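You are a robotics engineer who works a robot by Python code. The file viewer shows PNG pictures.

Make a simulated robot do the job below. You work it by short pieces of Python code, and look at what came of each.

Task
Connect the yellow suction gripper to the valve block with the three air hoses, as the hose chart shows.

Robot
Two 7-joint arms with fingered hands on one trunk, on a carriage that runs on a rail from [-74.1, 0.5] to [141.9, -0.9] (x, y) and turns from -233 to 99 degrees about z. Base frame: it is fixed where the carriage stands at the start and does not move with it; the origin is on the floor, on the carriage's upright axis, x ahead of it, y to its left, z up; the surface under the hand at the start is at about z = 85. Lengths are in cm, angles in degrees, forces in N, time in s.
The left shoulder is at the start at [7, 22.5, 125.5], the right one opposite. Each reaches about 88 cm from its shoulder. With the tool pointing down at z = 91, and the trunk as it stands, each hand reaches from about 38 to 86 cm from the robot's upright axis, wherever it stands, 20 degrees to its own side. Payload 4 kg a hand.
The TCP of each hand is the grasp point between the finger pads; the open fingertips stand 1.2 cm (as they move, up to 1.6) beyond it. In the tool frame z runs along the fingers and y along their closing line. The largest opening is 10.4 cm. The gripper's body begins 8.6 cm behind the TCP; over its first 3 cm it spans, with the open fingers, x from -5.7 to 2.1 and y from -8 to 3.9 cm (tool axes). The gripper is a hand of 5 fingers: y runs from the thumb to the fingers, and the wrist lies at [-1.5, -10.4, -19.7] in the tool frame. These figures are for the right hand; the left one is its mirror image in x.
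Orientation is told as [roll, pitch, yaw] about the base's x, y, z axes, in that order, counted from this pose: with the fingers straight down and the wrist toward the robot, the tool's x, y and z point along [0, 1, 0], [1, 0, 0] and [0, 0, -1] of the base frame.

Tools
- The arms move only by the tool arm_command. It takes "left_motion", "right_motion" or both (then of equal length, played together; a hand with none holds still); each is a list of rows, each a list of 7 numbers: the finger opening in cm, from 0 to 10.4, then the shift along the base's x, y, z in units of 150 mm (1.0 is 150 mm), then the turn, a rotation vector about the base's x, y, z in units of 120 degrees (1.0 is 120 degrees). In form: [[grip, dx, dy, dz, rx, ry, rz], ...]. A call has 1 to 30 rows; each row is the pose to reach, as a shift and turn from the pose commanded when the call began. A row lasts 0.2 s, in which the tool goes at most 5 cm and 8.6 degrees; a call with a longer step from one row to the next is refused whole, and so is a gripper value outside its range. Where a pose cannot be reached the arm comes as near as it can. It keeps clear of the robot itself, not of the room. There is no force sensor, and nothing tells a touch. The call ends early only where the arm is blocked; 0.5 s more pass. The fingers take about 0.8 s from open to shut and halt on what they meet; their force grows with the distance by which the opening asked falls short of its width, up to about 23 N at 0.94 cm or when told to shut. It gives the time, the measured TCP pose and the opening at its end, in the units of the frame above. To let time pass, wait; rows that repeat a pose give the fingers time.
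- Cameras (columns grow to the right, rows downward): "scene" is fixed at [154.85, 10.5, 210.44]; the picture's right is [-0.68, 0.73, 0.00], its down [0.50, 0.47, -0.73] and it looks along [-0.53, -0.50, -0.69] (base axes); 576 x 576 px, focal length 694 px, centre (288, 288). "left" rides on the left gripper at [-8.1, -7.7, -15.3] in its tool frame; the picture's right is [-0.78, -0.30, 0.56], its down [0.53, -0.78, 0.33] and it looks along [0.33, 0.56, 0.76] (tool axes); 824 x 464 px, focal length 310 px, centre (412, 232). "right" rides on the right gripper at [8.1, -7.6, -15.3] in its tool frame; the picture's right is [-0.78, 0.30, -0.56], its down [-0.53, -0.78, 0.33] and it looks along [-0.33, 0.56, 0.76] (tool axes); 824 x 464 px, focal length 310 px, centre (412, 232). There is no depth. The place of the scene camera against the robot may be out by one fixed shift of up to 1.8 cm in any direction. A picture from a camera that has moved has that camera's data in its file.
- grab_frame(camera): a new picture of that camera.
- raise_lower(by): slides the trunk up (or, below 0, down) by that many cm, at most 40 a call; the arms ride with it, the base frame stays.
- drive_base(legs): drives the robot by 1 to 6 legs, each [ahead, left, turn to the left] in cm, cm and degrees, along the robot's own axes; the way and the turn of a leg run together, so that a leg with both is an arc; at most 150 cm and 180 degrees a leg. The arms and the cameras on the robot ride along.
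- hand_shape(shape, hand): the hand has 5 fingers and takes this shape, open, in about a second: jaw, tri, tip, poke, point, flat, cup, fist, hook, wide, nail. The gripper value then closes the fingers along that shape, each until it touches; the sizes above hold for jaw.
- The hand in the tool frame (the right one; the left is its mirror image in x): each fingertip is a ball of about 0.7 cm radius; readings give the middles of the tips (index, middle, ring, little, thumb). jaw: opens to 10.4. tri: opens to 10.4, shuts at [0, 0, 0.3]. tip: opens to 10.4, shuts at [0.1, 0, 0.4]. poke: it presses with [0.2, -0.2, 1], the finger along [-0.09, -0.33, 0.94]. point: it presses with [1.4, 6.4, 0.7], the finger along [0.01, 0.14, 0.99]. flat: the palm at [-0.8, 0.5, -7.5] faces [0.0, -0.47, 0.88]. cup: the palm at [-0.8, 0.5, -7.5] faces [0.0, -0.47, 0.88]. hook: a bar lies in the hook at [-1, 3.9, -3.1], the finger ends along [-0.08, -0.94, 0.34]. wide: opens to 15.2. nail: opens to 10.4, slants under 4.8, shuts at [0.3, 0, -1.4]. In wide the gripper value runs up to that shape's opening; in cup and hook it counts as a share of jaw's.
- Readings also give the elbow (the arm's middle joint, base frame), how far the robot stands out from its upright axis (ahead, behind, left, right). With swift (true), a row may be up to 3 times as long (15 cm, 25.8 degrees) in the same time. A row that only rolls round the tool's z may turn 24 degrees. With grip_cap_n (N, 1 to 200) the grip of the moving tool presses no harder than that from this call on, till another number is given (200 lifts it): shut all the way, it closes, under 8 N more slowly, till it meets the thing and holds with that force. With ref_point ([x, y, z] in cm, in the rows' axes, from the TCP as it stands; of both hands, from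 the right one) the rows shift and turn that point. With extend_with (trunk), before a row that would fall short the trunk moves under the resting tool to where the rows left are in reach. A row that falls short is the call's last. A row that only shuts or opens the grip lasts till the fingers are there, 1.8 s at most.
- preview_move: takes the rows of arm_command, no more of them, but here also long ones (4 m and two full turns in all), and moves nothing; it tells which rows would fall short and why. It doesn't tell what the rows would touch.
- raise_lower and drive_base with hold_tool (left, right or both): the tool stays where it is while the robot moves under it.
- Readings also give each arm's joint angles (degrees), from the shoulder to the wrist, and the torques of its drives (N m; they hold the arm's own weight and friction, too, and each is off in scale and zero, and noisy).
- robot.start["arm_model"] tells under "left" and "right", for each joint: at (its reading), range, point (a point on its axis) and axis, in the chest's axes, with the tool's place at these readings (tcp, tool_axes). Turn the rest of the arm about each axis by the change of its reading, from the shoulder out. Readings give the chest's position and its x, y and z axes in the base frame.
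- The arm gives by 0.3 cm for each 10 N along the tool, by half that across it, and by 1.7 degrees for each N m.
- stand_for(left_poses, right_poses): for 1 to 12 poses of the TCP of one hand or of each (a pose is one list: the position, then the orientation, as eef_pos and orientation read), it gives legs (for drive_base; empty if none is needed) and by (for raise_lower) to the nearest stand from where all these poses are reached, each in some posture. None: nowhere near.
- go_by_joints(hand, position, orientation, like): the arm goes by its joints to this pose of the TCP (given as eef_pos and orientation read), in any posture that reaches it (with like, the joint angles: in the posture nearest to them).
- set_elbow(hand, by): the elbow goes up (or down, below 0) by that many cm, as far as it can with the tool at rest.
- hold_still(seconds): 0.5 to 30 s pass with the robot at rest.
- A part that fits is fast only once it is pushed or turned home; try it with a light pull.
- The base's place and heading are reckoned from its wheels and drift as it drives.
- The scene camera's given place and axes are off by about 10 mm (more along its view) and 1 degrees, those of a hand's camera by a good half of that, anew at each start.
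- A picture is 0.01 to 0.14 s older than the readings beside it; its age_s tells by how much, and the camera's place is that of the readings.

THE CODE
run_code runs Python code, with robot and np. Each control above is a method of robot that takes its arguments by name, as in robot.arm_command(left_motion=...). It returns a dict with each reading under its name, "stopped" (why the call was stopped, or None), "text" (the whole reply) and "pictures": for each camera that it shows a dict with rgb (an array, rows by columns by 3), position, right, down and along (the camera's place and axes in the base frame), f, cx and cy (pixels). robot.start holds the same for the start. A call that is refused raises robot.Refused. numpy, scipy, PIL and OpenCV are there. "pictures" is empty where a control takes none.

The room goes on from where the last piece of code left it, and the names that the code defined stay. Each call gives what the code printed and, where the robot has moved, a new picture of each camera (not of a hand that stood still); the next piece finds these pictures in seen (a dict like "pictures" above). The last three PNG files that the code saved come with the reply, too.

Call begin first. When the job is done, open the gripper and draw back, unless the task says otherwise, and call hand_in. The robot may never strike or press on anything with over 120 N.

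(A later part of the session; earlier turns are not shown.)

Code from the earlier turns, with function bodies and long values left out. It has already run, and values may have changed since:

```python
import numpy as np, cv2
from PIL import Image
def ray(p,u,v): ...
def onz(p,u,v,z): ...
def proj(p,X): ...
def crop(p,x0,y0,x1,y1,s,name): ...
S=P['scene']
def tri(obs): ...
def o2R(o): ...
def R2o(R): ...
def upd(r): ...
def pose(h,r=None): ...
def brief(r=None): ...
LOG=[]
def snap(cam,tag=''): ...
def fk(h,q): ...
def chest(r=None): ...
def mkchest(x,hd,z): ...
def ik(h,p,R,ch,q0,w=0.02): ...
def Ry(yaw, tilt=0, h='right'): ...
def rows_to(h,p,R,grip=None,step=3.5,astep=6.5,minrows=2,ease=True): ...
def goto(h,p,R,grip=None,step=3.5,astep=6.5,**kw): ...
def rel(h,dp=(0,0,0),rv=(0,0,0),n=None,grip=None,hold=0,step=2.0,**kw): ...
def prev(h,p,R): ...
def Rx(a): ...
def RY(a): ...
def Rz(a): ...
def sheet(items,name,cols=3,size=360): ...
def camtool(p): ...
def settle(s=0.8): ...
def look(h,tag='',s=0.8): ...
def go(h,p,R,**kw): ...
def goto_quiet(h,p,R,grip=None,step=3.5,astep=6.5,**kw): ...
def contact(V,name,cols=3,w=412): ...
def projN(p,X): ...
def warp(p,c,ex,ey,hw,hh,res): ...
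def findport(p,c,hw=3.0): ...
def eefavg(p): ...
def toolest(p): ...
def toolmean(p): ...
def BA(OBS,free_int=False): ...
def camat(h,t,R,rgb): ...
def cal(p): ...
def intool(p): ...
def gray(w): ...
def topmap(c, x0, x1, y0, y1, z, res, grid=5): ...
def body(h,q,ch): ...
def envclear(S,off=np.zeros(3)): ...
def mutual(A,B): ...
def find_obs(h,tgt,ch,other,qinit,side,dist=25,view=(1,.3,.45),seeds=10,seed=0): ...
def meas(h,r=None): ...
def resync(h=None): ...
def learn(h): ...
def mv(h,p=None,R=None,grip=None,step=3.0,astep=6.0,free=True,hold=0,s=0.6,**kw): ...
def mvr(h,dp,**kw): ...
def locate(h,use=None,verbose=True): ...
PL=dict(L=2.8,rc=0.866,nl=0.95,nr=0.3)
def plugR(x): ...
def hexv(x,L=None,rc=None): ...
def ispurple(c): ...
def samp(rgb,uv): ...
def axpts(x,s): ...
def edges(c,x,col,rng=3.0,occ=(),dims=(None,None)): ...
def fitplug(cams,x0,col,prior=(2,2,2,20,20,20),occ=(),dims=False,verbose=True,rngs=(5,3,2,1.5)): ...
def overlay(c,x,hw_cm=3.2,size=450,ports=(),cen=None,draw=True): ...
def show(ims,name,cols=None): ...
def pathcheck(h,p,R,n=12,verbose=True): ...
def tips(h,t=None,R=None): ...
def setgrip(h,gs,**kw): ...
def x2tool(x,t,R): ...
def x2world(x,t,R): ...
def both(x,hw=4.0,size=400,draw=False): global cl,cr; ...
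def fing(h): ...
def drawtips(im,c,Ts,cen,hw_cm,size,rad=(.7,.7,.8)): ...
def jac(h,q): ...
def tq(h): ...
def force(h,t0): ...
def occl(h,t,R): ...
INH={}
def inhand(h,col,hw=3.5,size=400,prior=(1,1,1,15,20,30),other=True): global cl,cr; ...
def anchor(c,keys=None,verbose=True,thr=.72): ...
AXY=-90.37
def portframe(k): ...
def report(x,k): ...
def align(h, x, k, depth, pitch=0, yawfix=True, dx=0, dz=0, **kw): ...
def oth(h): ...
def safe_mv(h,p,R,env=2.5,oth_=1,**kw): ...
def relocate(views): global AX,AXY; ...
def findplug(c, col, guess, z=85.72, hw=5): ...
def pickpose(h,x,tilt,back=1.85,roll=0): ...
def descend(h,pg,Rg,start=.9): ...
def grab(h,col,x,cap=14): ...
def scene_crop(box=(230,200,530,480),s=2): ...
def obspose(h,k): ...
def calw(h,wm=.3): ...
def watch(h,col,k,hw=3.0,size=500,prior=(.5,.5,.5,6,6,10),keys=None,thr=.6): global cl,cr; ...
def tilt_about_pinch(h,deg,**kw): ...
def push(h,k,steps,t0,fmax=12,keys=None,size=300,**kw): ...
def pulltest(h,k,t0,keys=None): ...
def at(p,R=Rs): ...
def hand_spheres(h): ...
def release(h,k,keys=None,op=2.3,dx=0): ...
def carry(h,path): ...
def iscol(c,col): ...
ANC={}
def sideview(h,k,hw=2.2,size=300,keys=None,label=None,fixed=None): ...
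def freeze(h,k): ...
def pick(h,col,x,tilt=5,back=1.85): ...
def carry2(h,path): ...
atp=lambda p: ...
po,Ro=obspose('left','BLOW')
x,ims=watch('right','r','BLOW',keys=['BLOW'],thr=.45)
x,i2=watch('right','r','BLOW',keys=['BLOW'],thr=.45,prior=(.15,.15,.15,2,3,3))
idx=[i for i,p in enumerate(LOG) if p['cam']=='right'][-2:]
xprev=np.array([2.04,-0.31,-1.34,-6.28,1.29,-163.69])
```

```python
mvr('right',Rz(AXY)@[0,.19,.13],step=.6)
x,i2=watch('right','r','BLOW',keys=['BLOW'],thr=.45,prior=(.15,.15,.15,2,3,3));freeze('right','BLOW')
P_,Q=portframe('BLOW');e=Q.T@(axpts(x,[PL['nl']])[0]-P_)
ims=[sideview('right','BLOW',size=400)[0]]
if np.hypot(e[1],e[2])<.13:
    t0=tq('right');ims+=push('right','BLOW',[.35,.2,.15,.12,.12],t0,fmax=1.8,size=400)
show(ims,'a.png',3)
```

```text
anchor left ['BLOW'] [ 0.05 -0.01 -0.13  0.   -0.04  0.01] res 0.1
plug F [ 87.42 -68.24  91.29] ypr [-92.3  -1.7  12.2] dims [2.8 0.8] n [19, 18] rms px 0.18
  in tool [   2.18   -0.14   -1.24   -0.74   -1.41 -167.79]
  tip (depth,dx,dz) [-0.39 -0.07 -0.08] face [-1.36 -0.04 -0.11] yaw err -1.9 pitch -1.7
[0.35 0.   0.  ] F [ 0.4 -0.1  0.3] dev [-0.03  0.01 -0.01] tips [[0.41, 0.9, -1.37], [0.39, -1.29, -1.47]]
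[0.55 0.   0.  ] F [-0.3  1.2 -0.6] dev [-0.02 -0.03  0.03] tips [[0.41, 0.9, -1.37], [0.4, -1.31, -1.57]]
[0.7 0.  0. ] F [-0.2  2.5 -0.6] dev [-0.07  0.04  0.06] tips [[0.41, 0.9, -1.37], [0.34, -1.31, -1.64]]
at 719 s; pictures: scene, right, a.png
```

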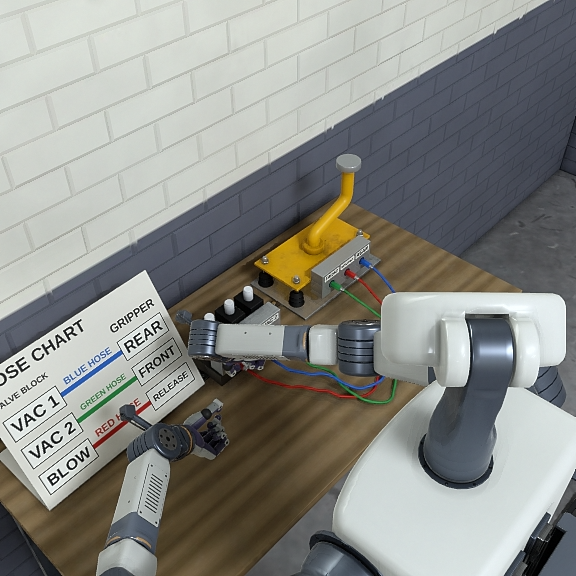

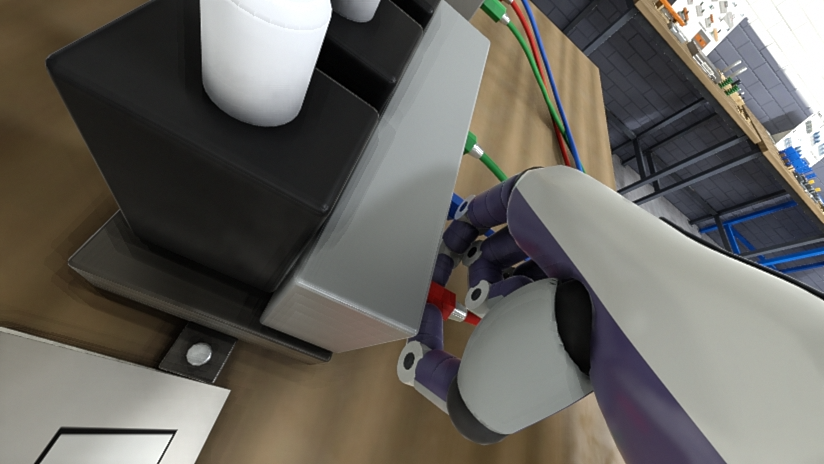

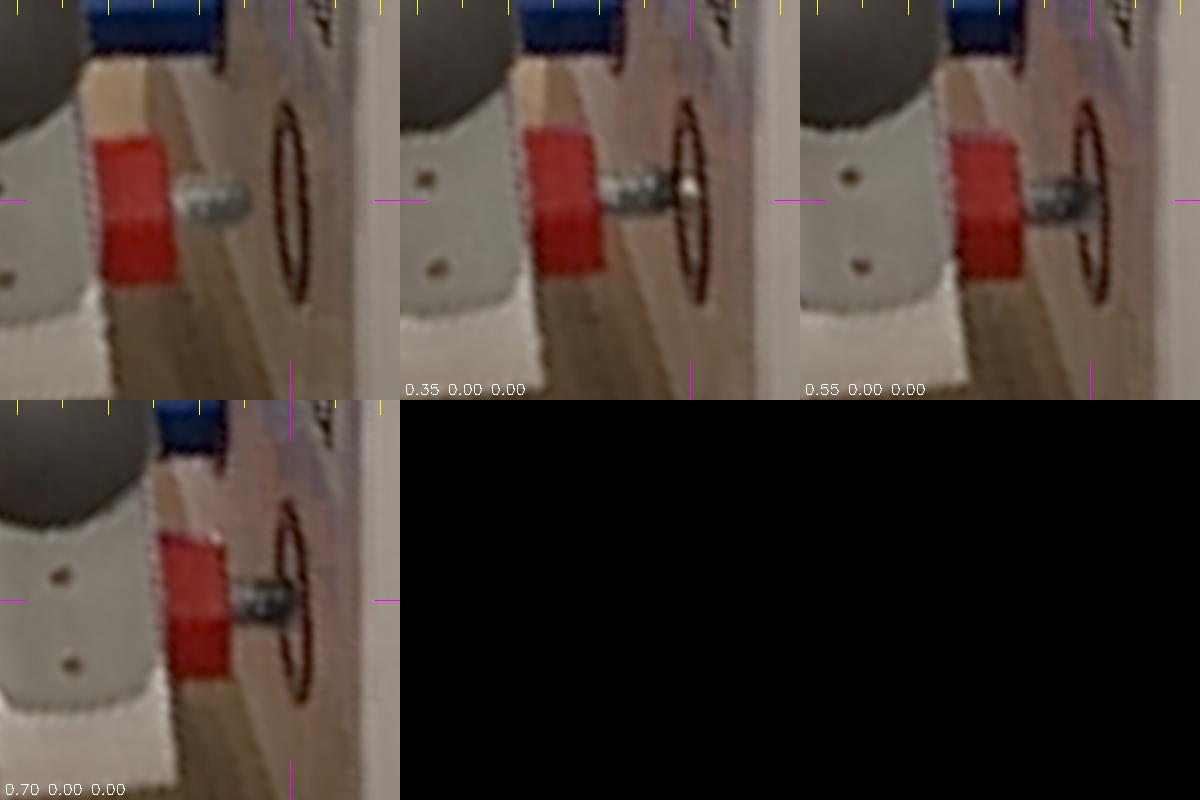

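```python
ims=push('right','BLOW',[[.2,0,.07],[.2,0,.04],.25,.2,.2,.2,.15,.12,.12,.1],t0,fmax=14);show(ims,'a.png',4)
```

```text
[0.2  0.   0.07] F [-0.3  3.9 -0.9] dev [-0.01  0.25 -0.06] tips [[0.41, 0.9, -1.37], [0.34, -1.31, -1.64]]
[0.4  0.   0.11] F [-0.8  4.9 -0.7] dev [-0.    0.33 -0.09] tips [[0.41, 0.9, -1.37], [0.34, -1.31, -1.64]]
[0.65 0.   0.11] F [-1.   7.4 -1. ] dev [0.01 0.41 0.03] tips [[0.41, 0.9, -1.37], [0.34, -1.31, -1.64]]
[0.85 0.   0.11] F [-0.9 10.1 -0.5] dev [-0.09  0.4  -0.1 ] tips [[0.41, 0.9, -1.37], [0.23, -1.28, -1.61]]
[1.05 0.   0.11] F [-0.6 12.  -0.1] dev [-0.12  0.48 -0.1 ] tips [[0.36, 1.01, -1.41], [0.18, -1.26, -1.51]]
[1.25 0.   0.11] F [-0.9  8.8 -0.8] dev [-0.09  0.38 -0.09] tips [[0.36, 1.01, -1.41], [0.18, -1.26, -1.51]]
[1.4  0.   0.11] F [-0.6 11.1  0.6] dev [-0.07  0.47 -0.1 ] tips [[0.36, 1.01, -1.41], [0.18, -1.26, -1.51]]
[1.52 0.   0.11] F [-0.4 14.9  0.3] dev [-0.06  0.6  -0.1 ] tips [[0.42, 1.01, -1.36], [0.18, -1.26, -1.51]]
at 727 s; pictures: scene, right, a.png
```

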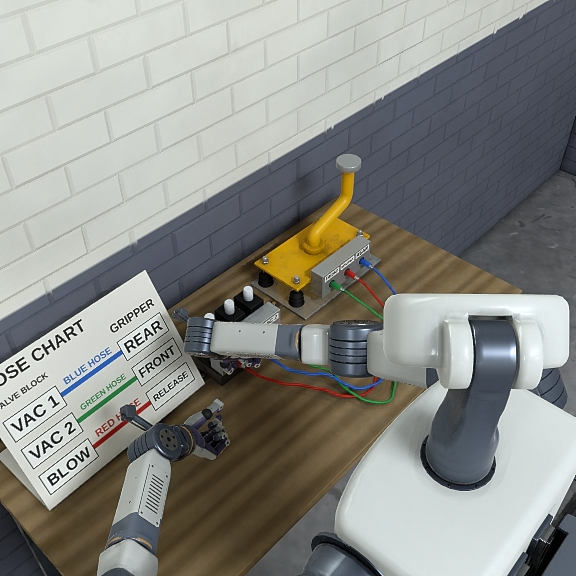

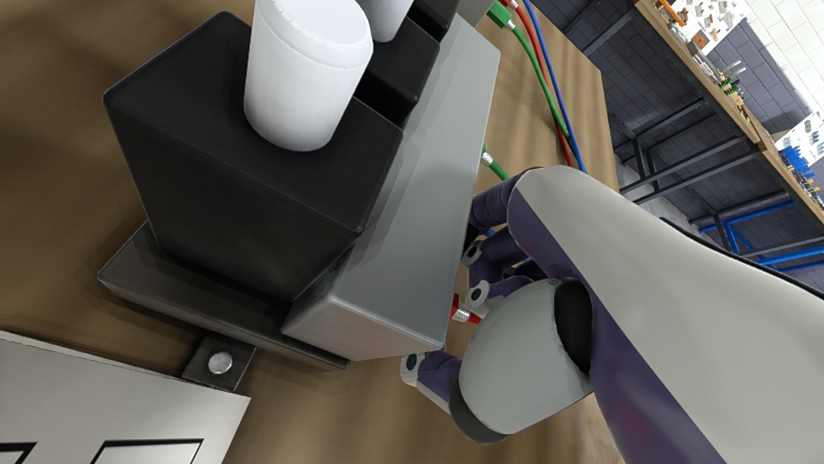

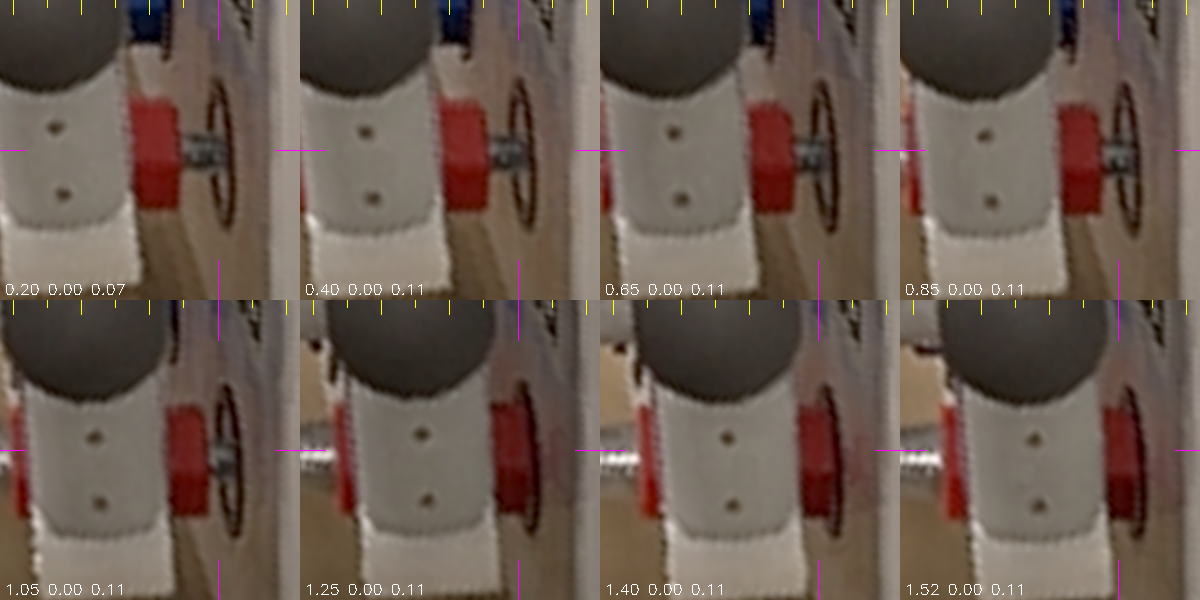

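```python
ims=pulltest('right','BLOW',t0);ims+=release('right','BLOW',dx=.1);show(ims,'a.png');ANC.clear()
mvr('right',[0,6,6]);mvr('left',[22,6,10])
ims=[]
for p,xs in (([74,-58,101],(71,92)),([48,-58,101],(37,58))):
    if safe_mv('right',p,Ry(-90) if p[0]>60 else Ry(-110)):
        c=calw('right');ims.append(topmap(c,*xs,-72,-62,91.4,.022,1));Image.fromarray(c['rgb']).save('v%d.png'%p[0])
show(ims,'b.png',1)
```

```text
[-0.45  0.    0.  ] F [-0.3  6.  -0.5] dev [-0.07  0.22 -0.15] tips [[0.42, 1.01, -1.36], [0.25, -1.25, -1.48]]
[-0.3  0.   0. ] F [-0.5  2.5 -1.1] dev [-0.02  0.01 -0.11] tips [[0.42, 1.01, -1.36], [0.35, -1.27, -1.52]]
[-0.2  0.   0. ] F [-0.4 -1.9 -1.5] dev [-0.05 -0.07 -0.02] tips [[0.53, 0.98, -1.41], [0.35, -1.27, -1.52]]
[-0.15  0.    0.  ] F [-0.4 -3.8 -1.6] dev [-0.07 -0.17  0.05] tips [[0.53, 0.98, -1.41], [0.51, -1.33, -1.6]]
gap 2.25 [[0.31, 1.84, -1.36], [-0.75, -0.36, -4.81], [0.16, -1.86, -1.54]]
right ikerr 0.0 margin 16.0 env 8.8 other 23.4 q [ 41.  67. -54. 101.  49. -53.  40.]
right ikerr 0.0 margin 44.0 env 8.7 other 31.0 q [ 32.  70. -35.  68.  66. -46.  15.]
at 751 s; pictures: scene, right, left, v74.png, v48.png, b.png
```

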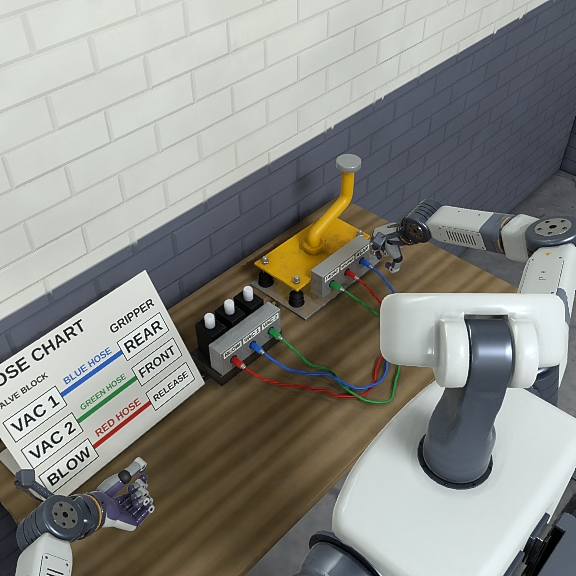

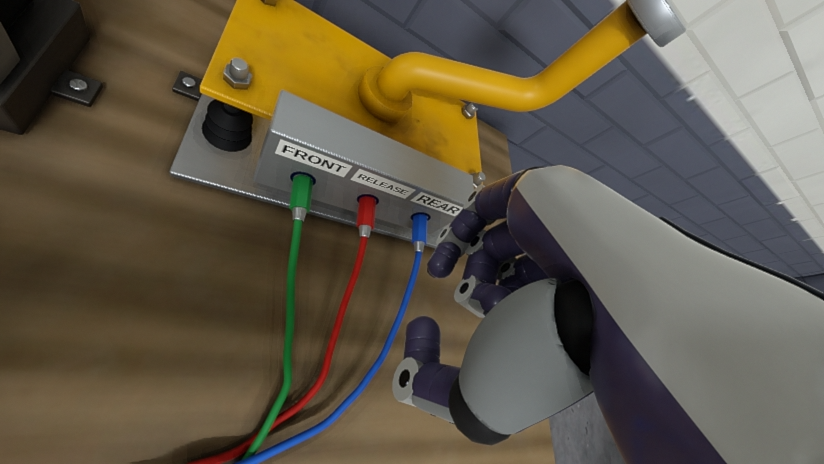

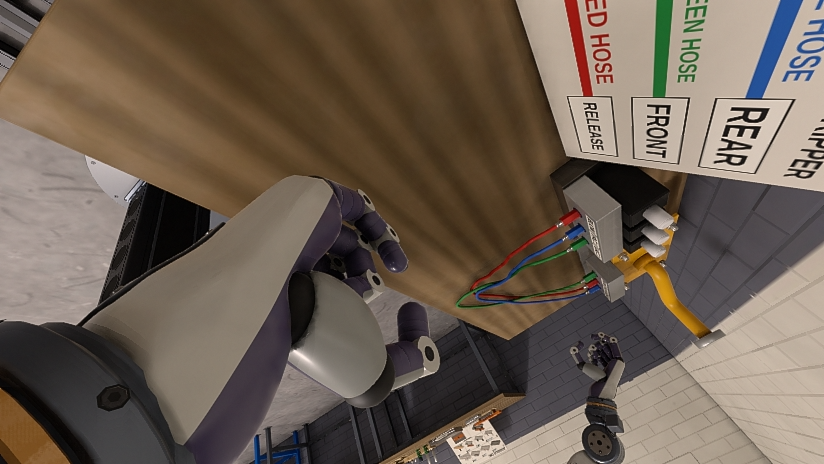

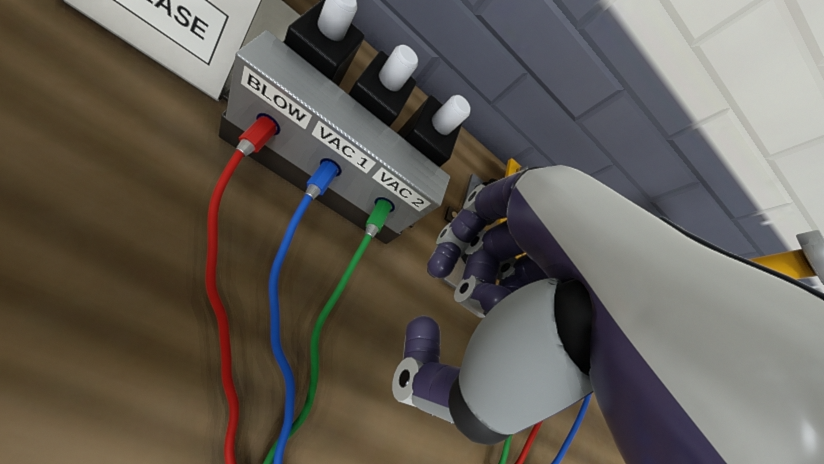

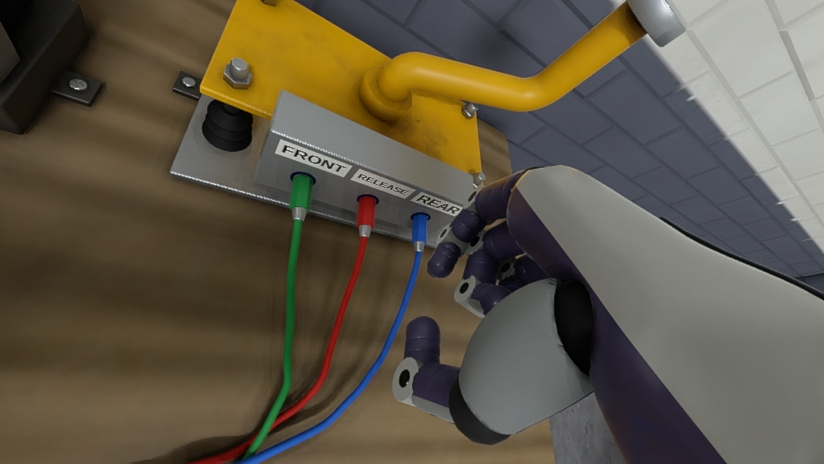

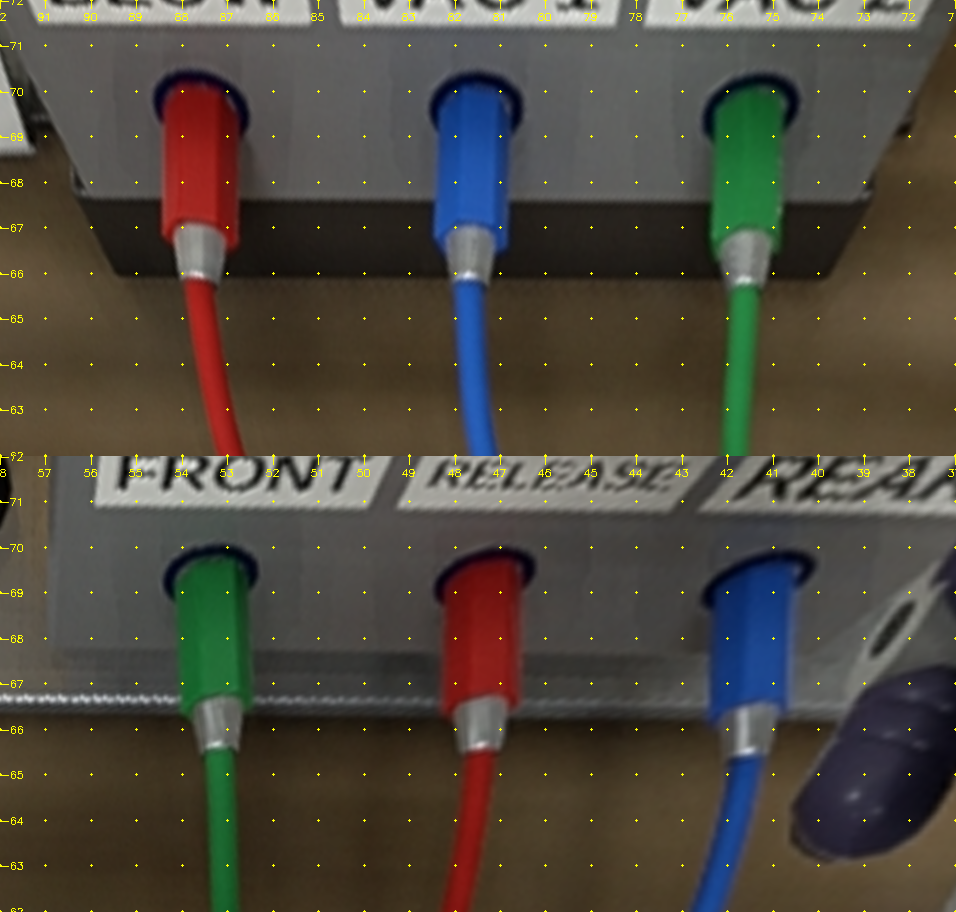

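```python
safe_mv('right',[62,-42,118],Ry(-100));safe_mv('left',[138,-42,118],Ry(-95))
setgrip('right',[5,8,10.4,10.4],grip_cap_n=200);setgrip('left',[5,8,10.4,10.4])
r=upd(robot.drive_base(legs=[[0,-95,0]]));settle(8);resync();brief()
sc=snap('scene');show([cv2.resize(p['rgb'][140:530,0:540],None,fx=1.2,fy=1.2,interpolation=cv2.INTER_CUBIC) for p in (S,sc)],'a.png');crop(sc,190,230,450,420,4,'b.png')
```

```text
right ikerr 0.0 margin 21.0 env 10.7 other 31.0 q [ 61. 110. -64. 123.  78. -51.  33.]
left ikerr 0.0 margin 2.0 env 16.5 other 31.0 q [ 75.  81. -69. 142.  63. -75.  57.]
gap 9.79 [[-0.07, 5.95, 0.21], [-0.94, -0.37, -4.65], [-0.09, -6.04, 0.06]]
gap 9.5 [[0.03, 5.38, 0.41], [0.82, -0.4, -4.67], [-0.01, -6.03, 0.17]]
left [41.74, -41.78, 118.12] [0.0, -0.1, -95.5] gap 9.5 q [74.7, 80.3, -67.0, 141.6, 63.9, -75.8, 57.3]
right [-34.14, -40.76, 117.87] [0.1, 0.1, -100.6] gap 9.79 q [87.5, 108.0, -83.0, 122.8, 75.7, -60.6, 30.2]
stopped None t 787.5 base [15.05, 0.27, -89.2] chest [15.13, -0.16, 135.07]
at 788 s; pictures: scene, right, left, a.png, b.png
```

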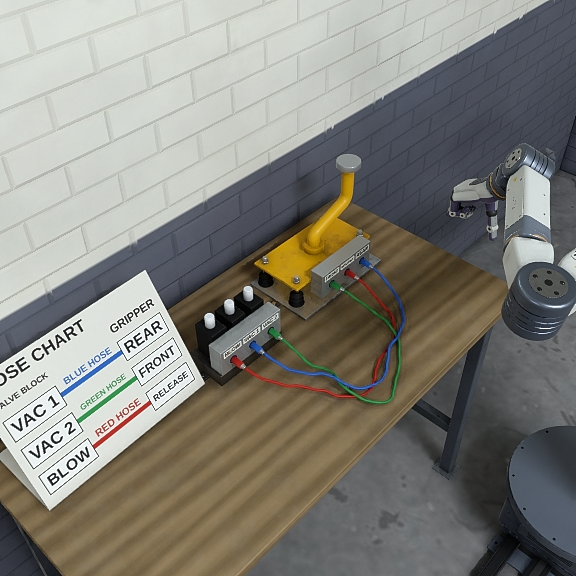

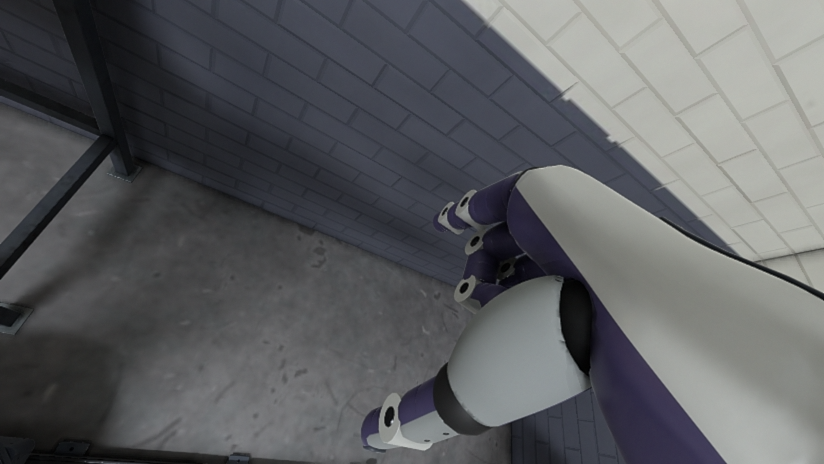

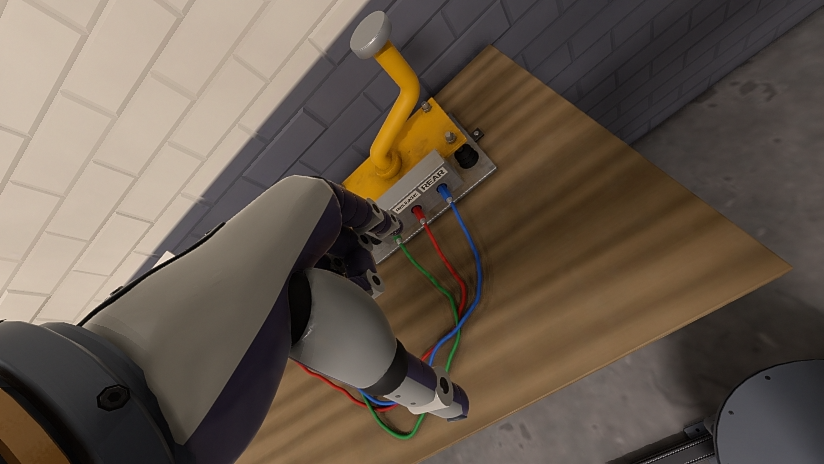

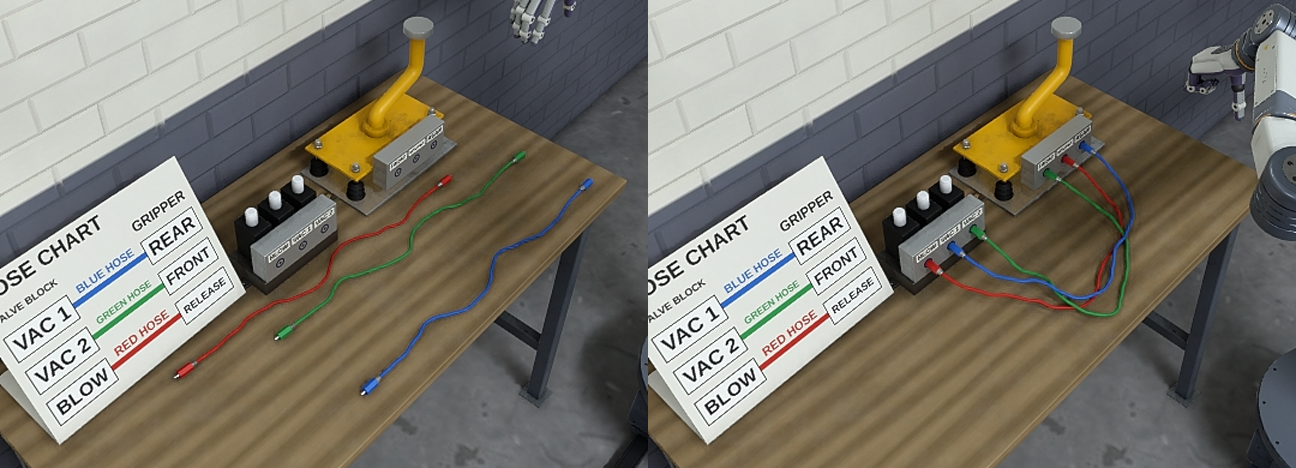

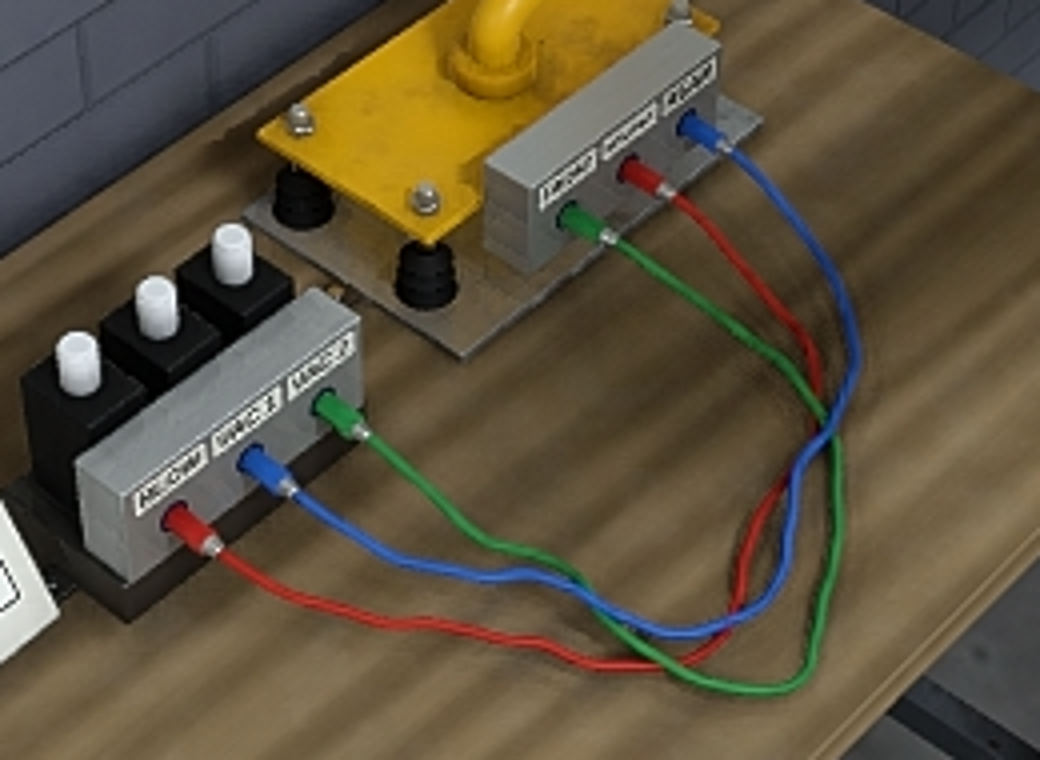

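Request:
hand_in()

```text
Handed in.
```

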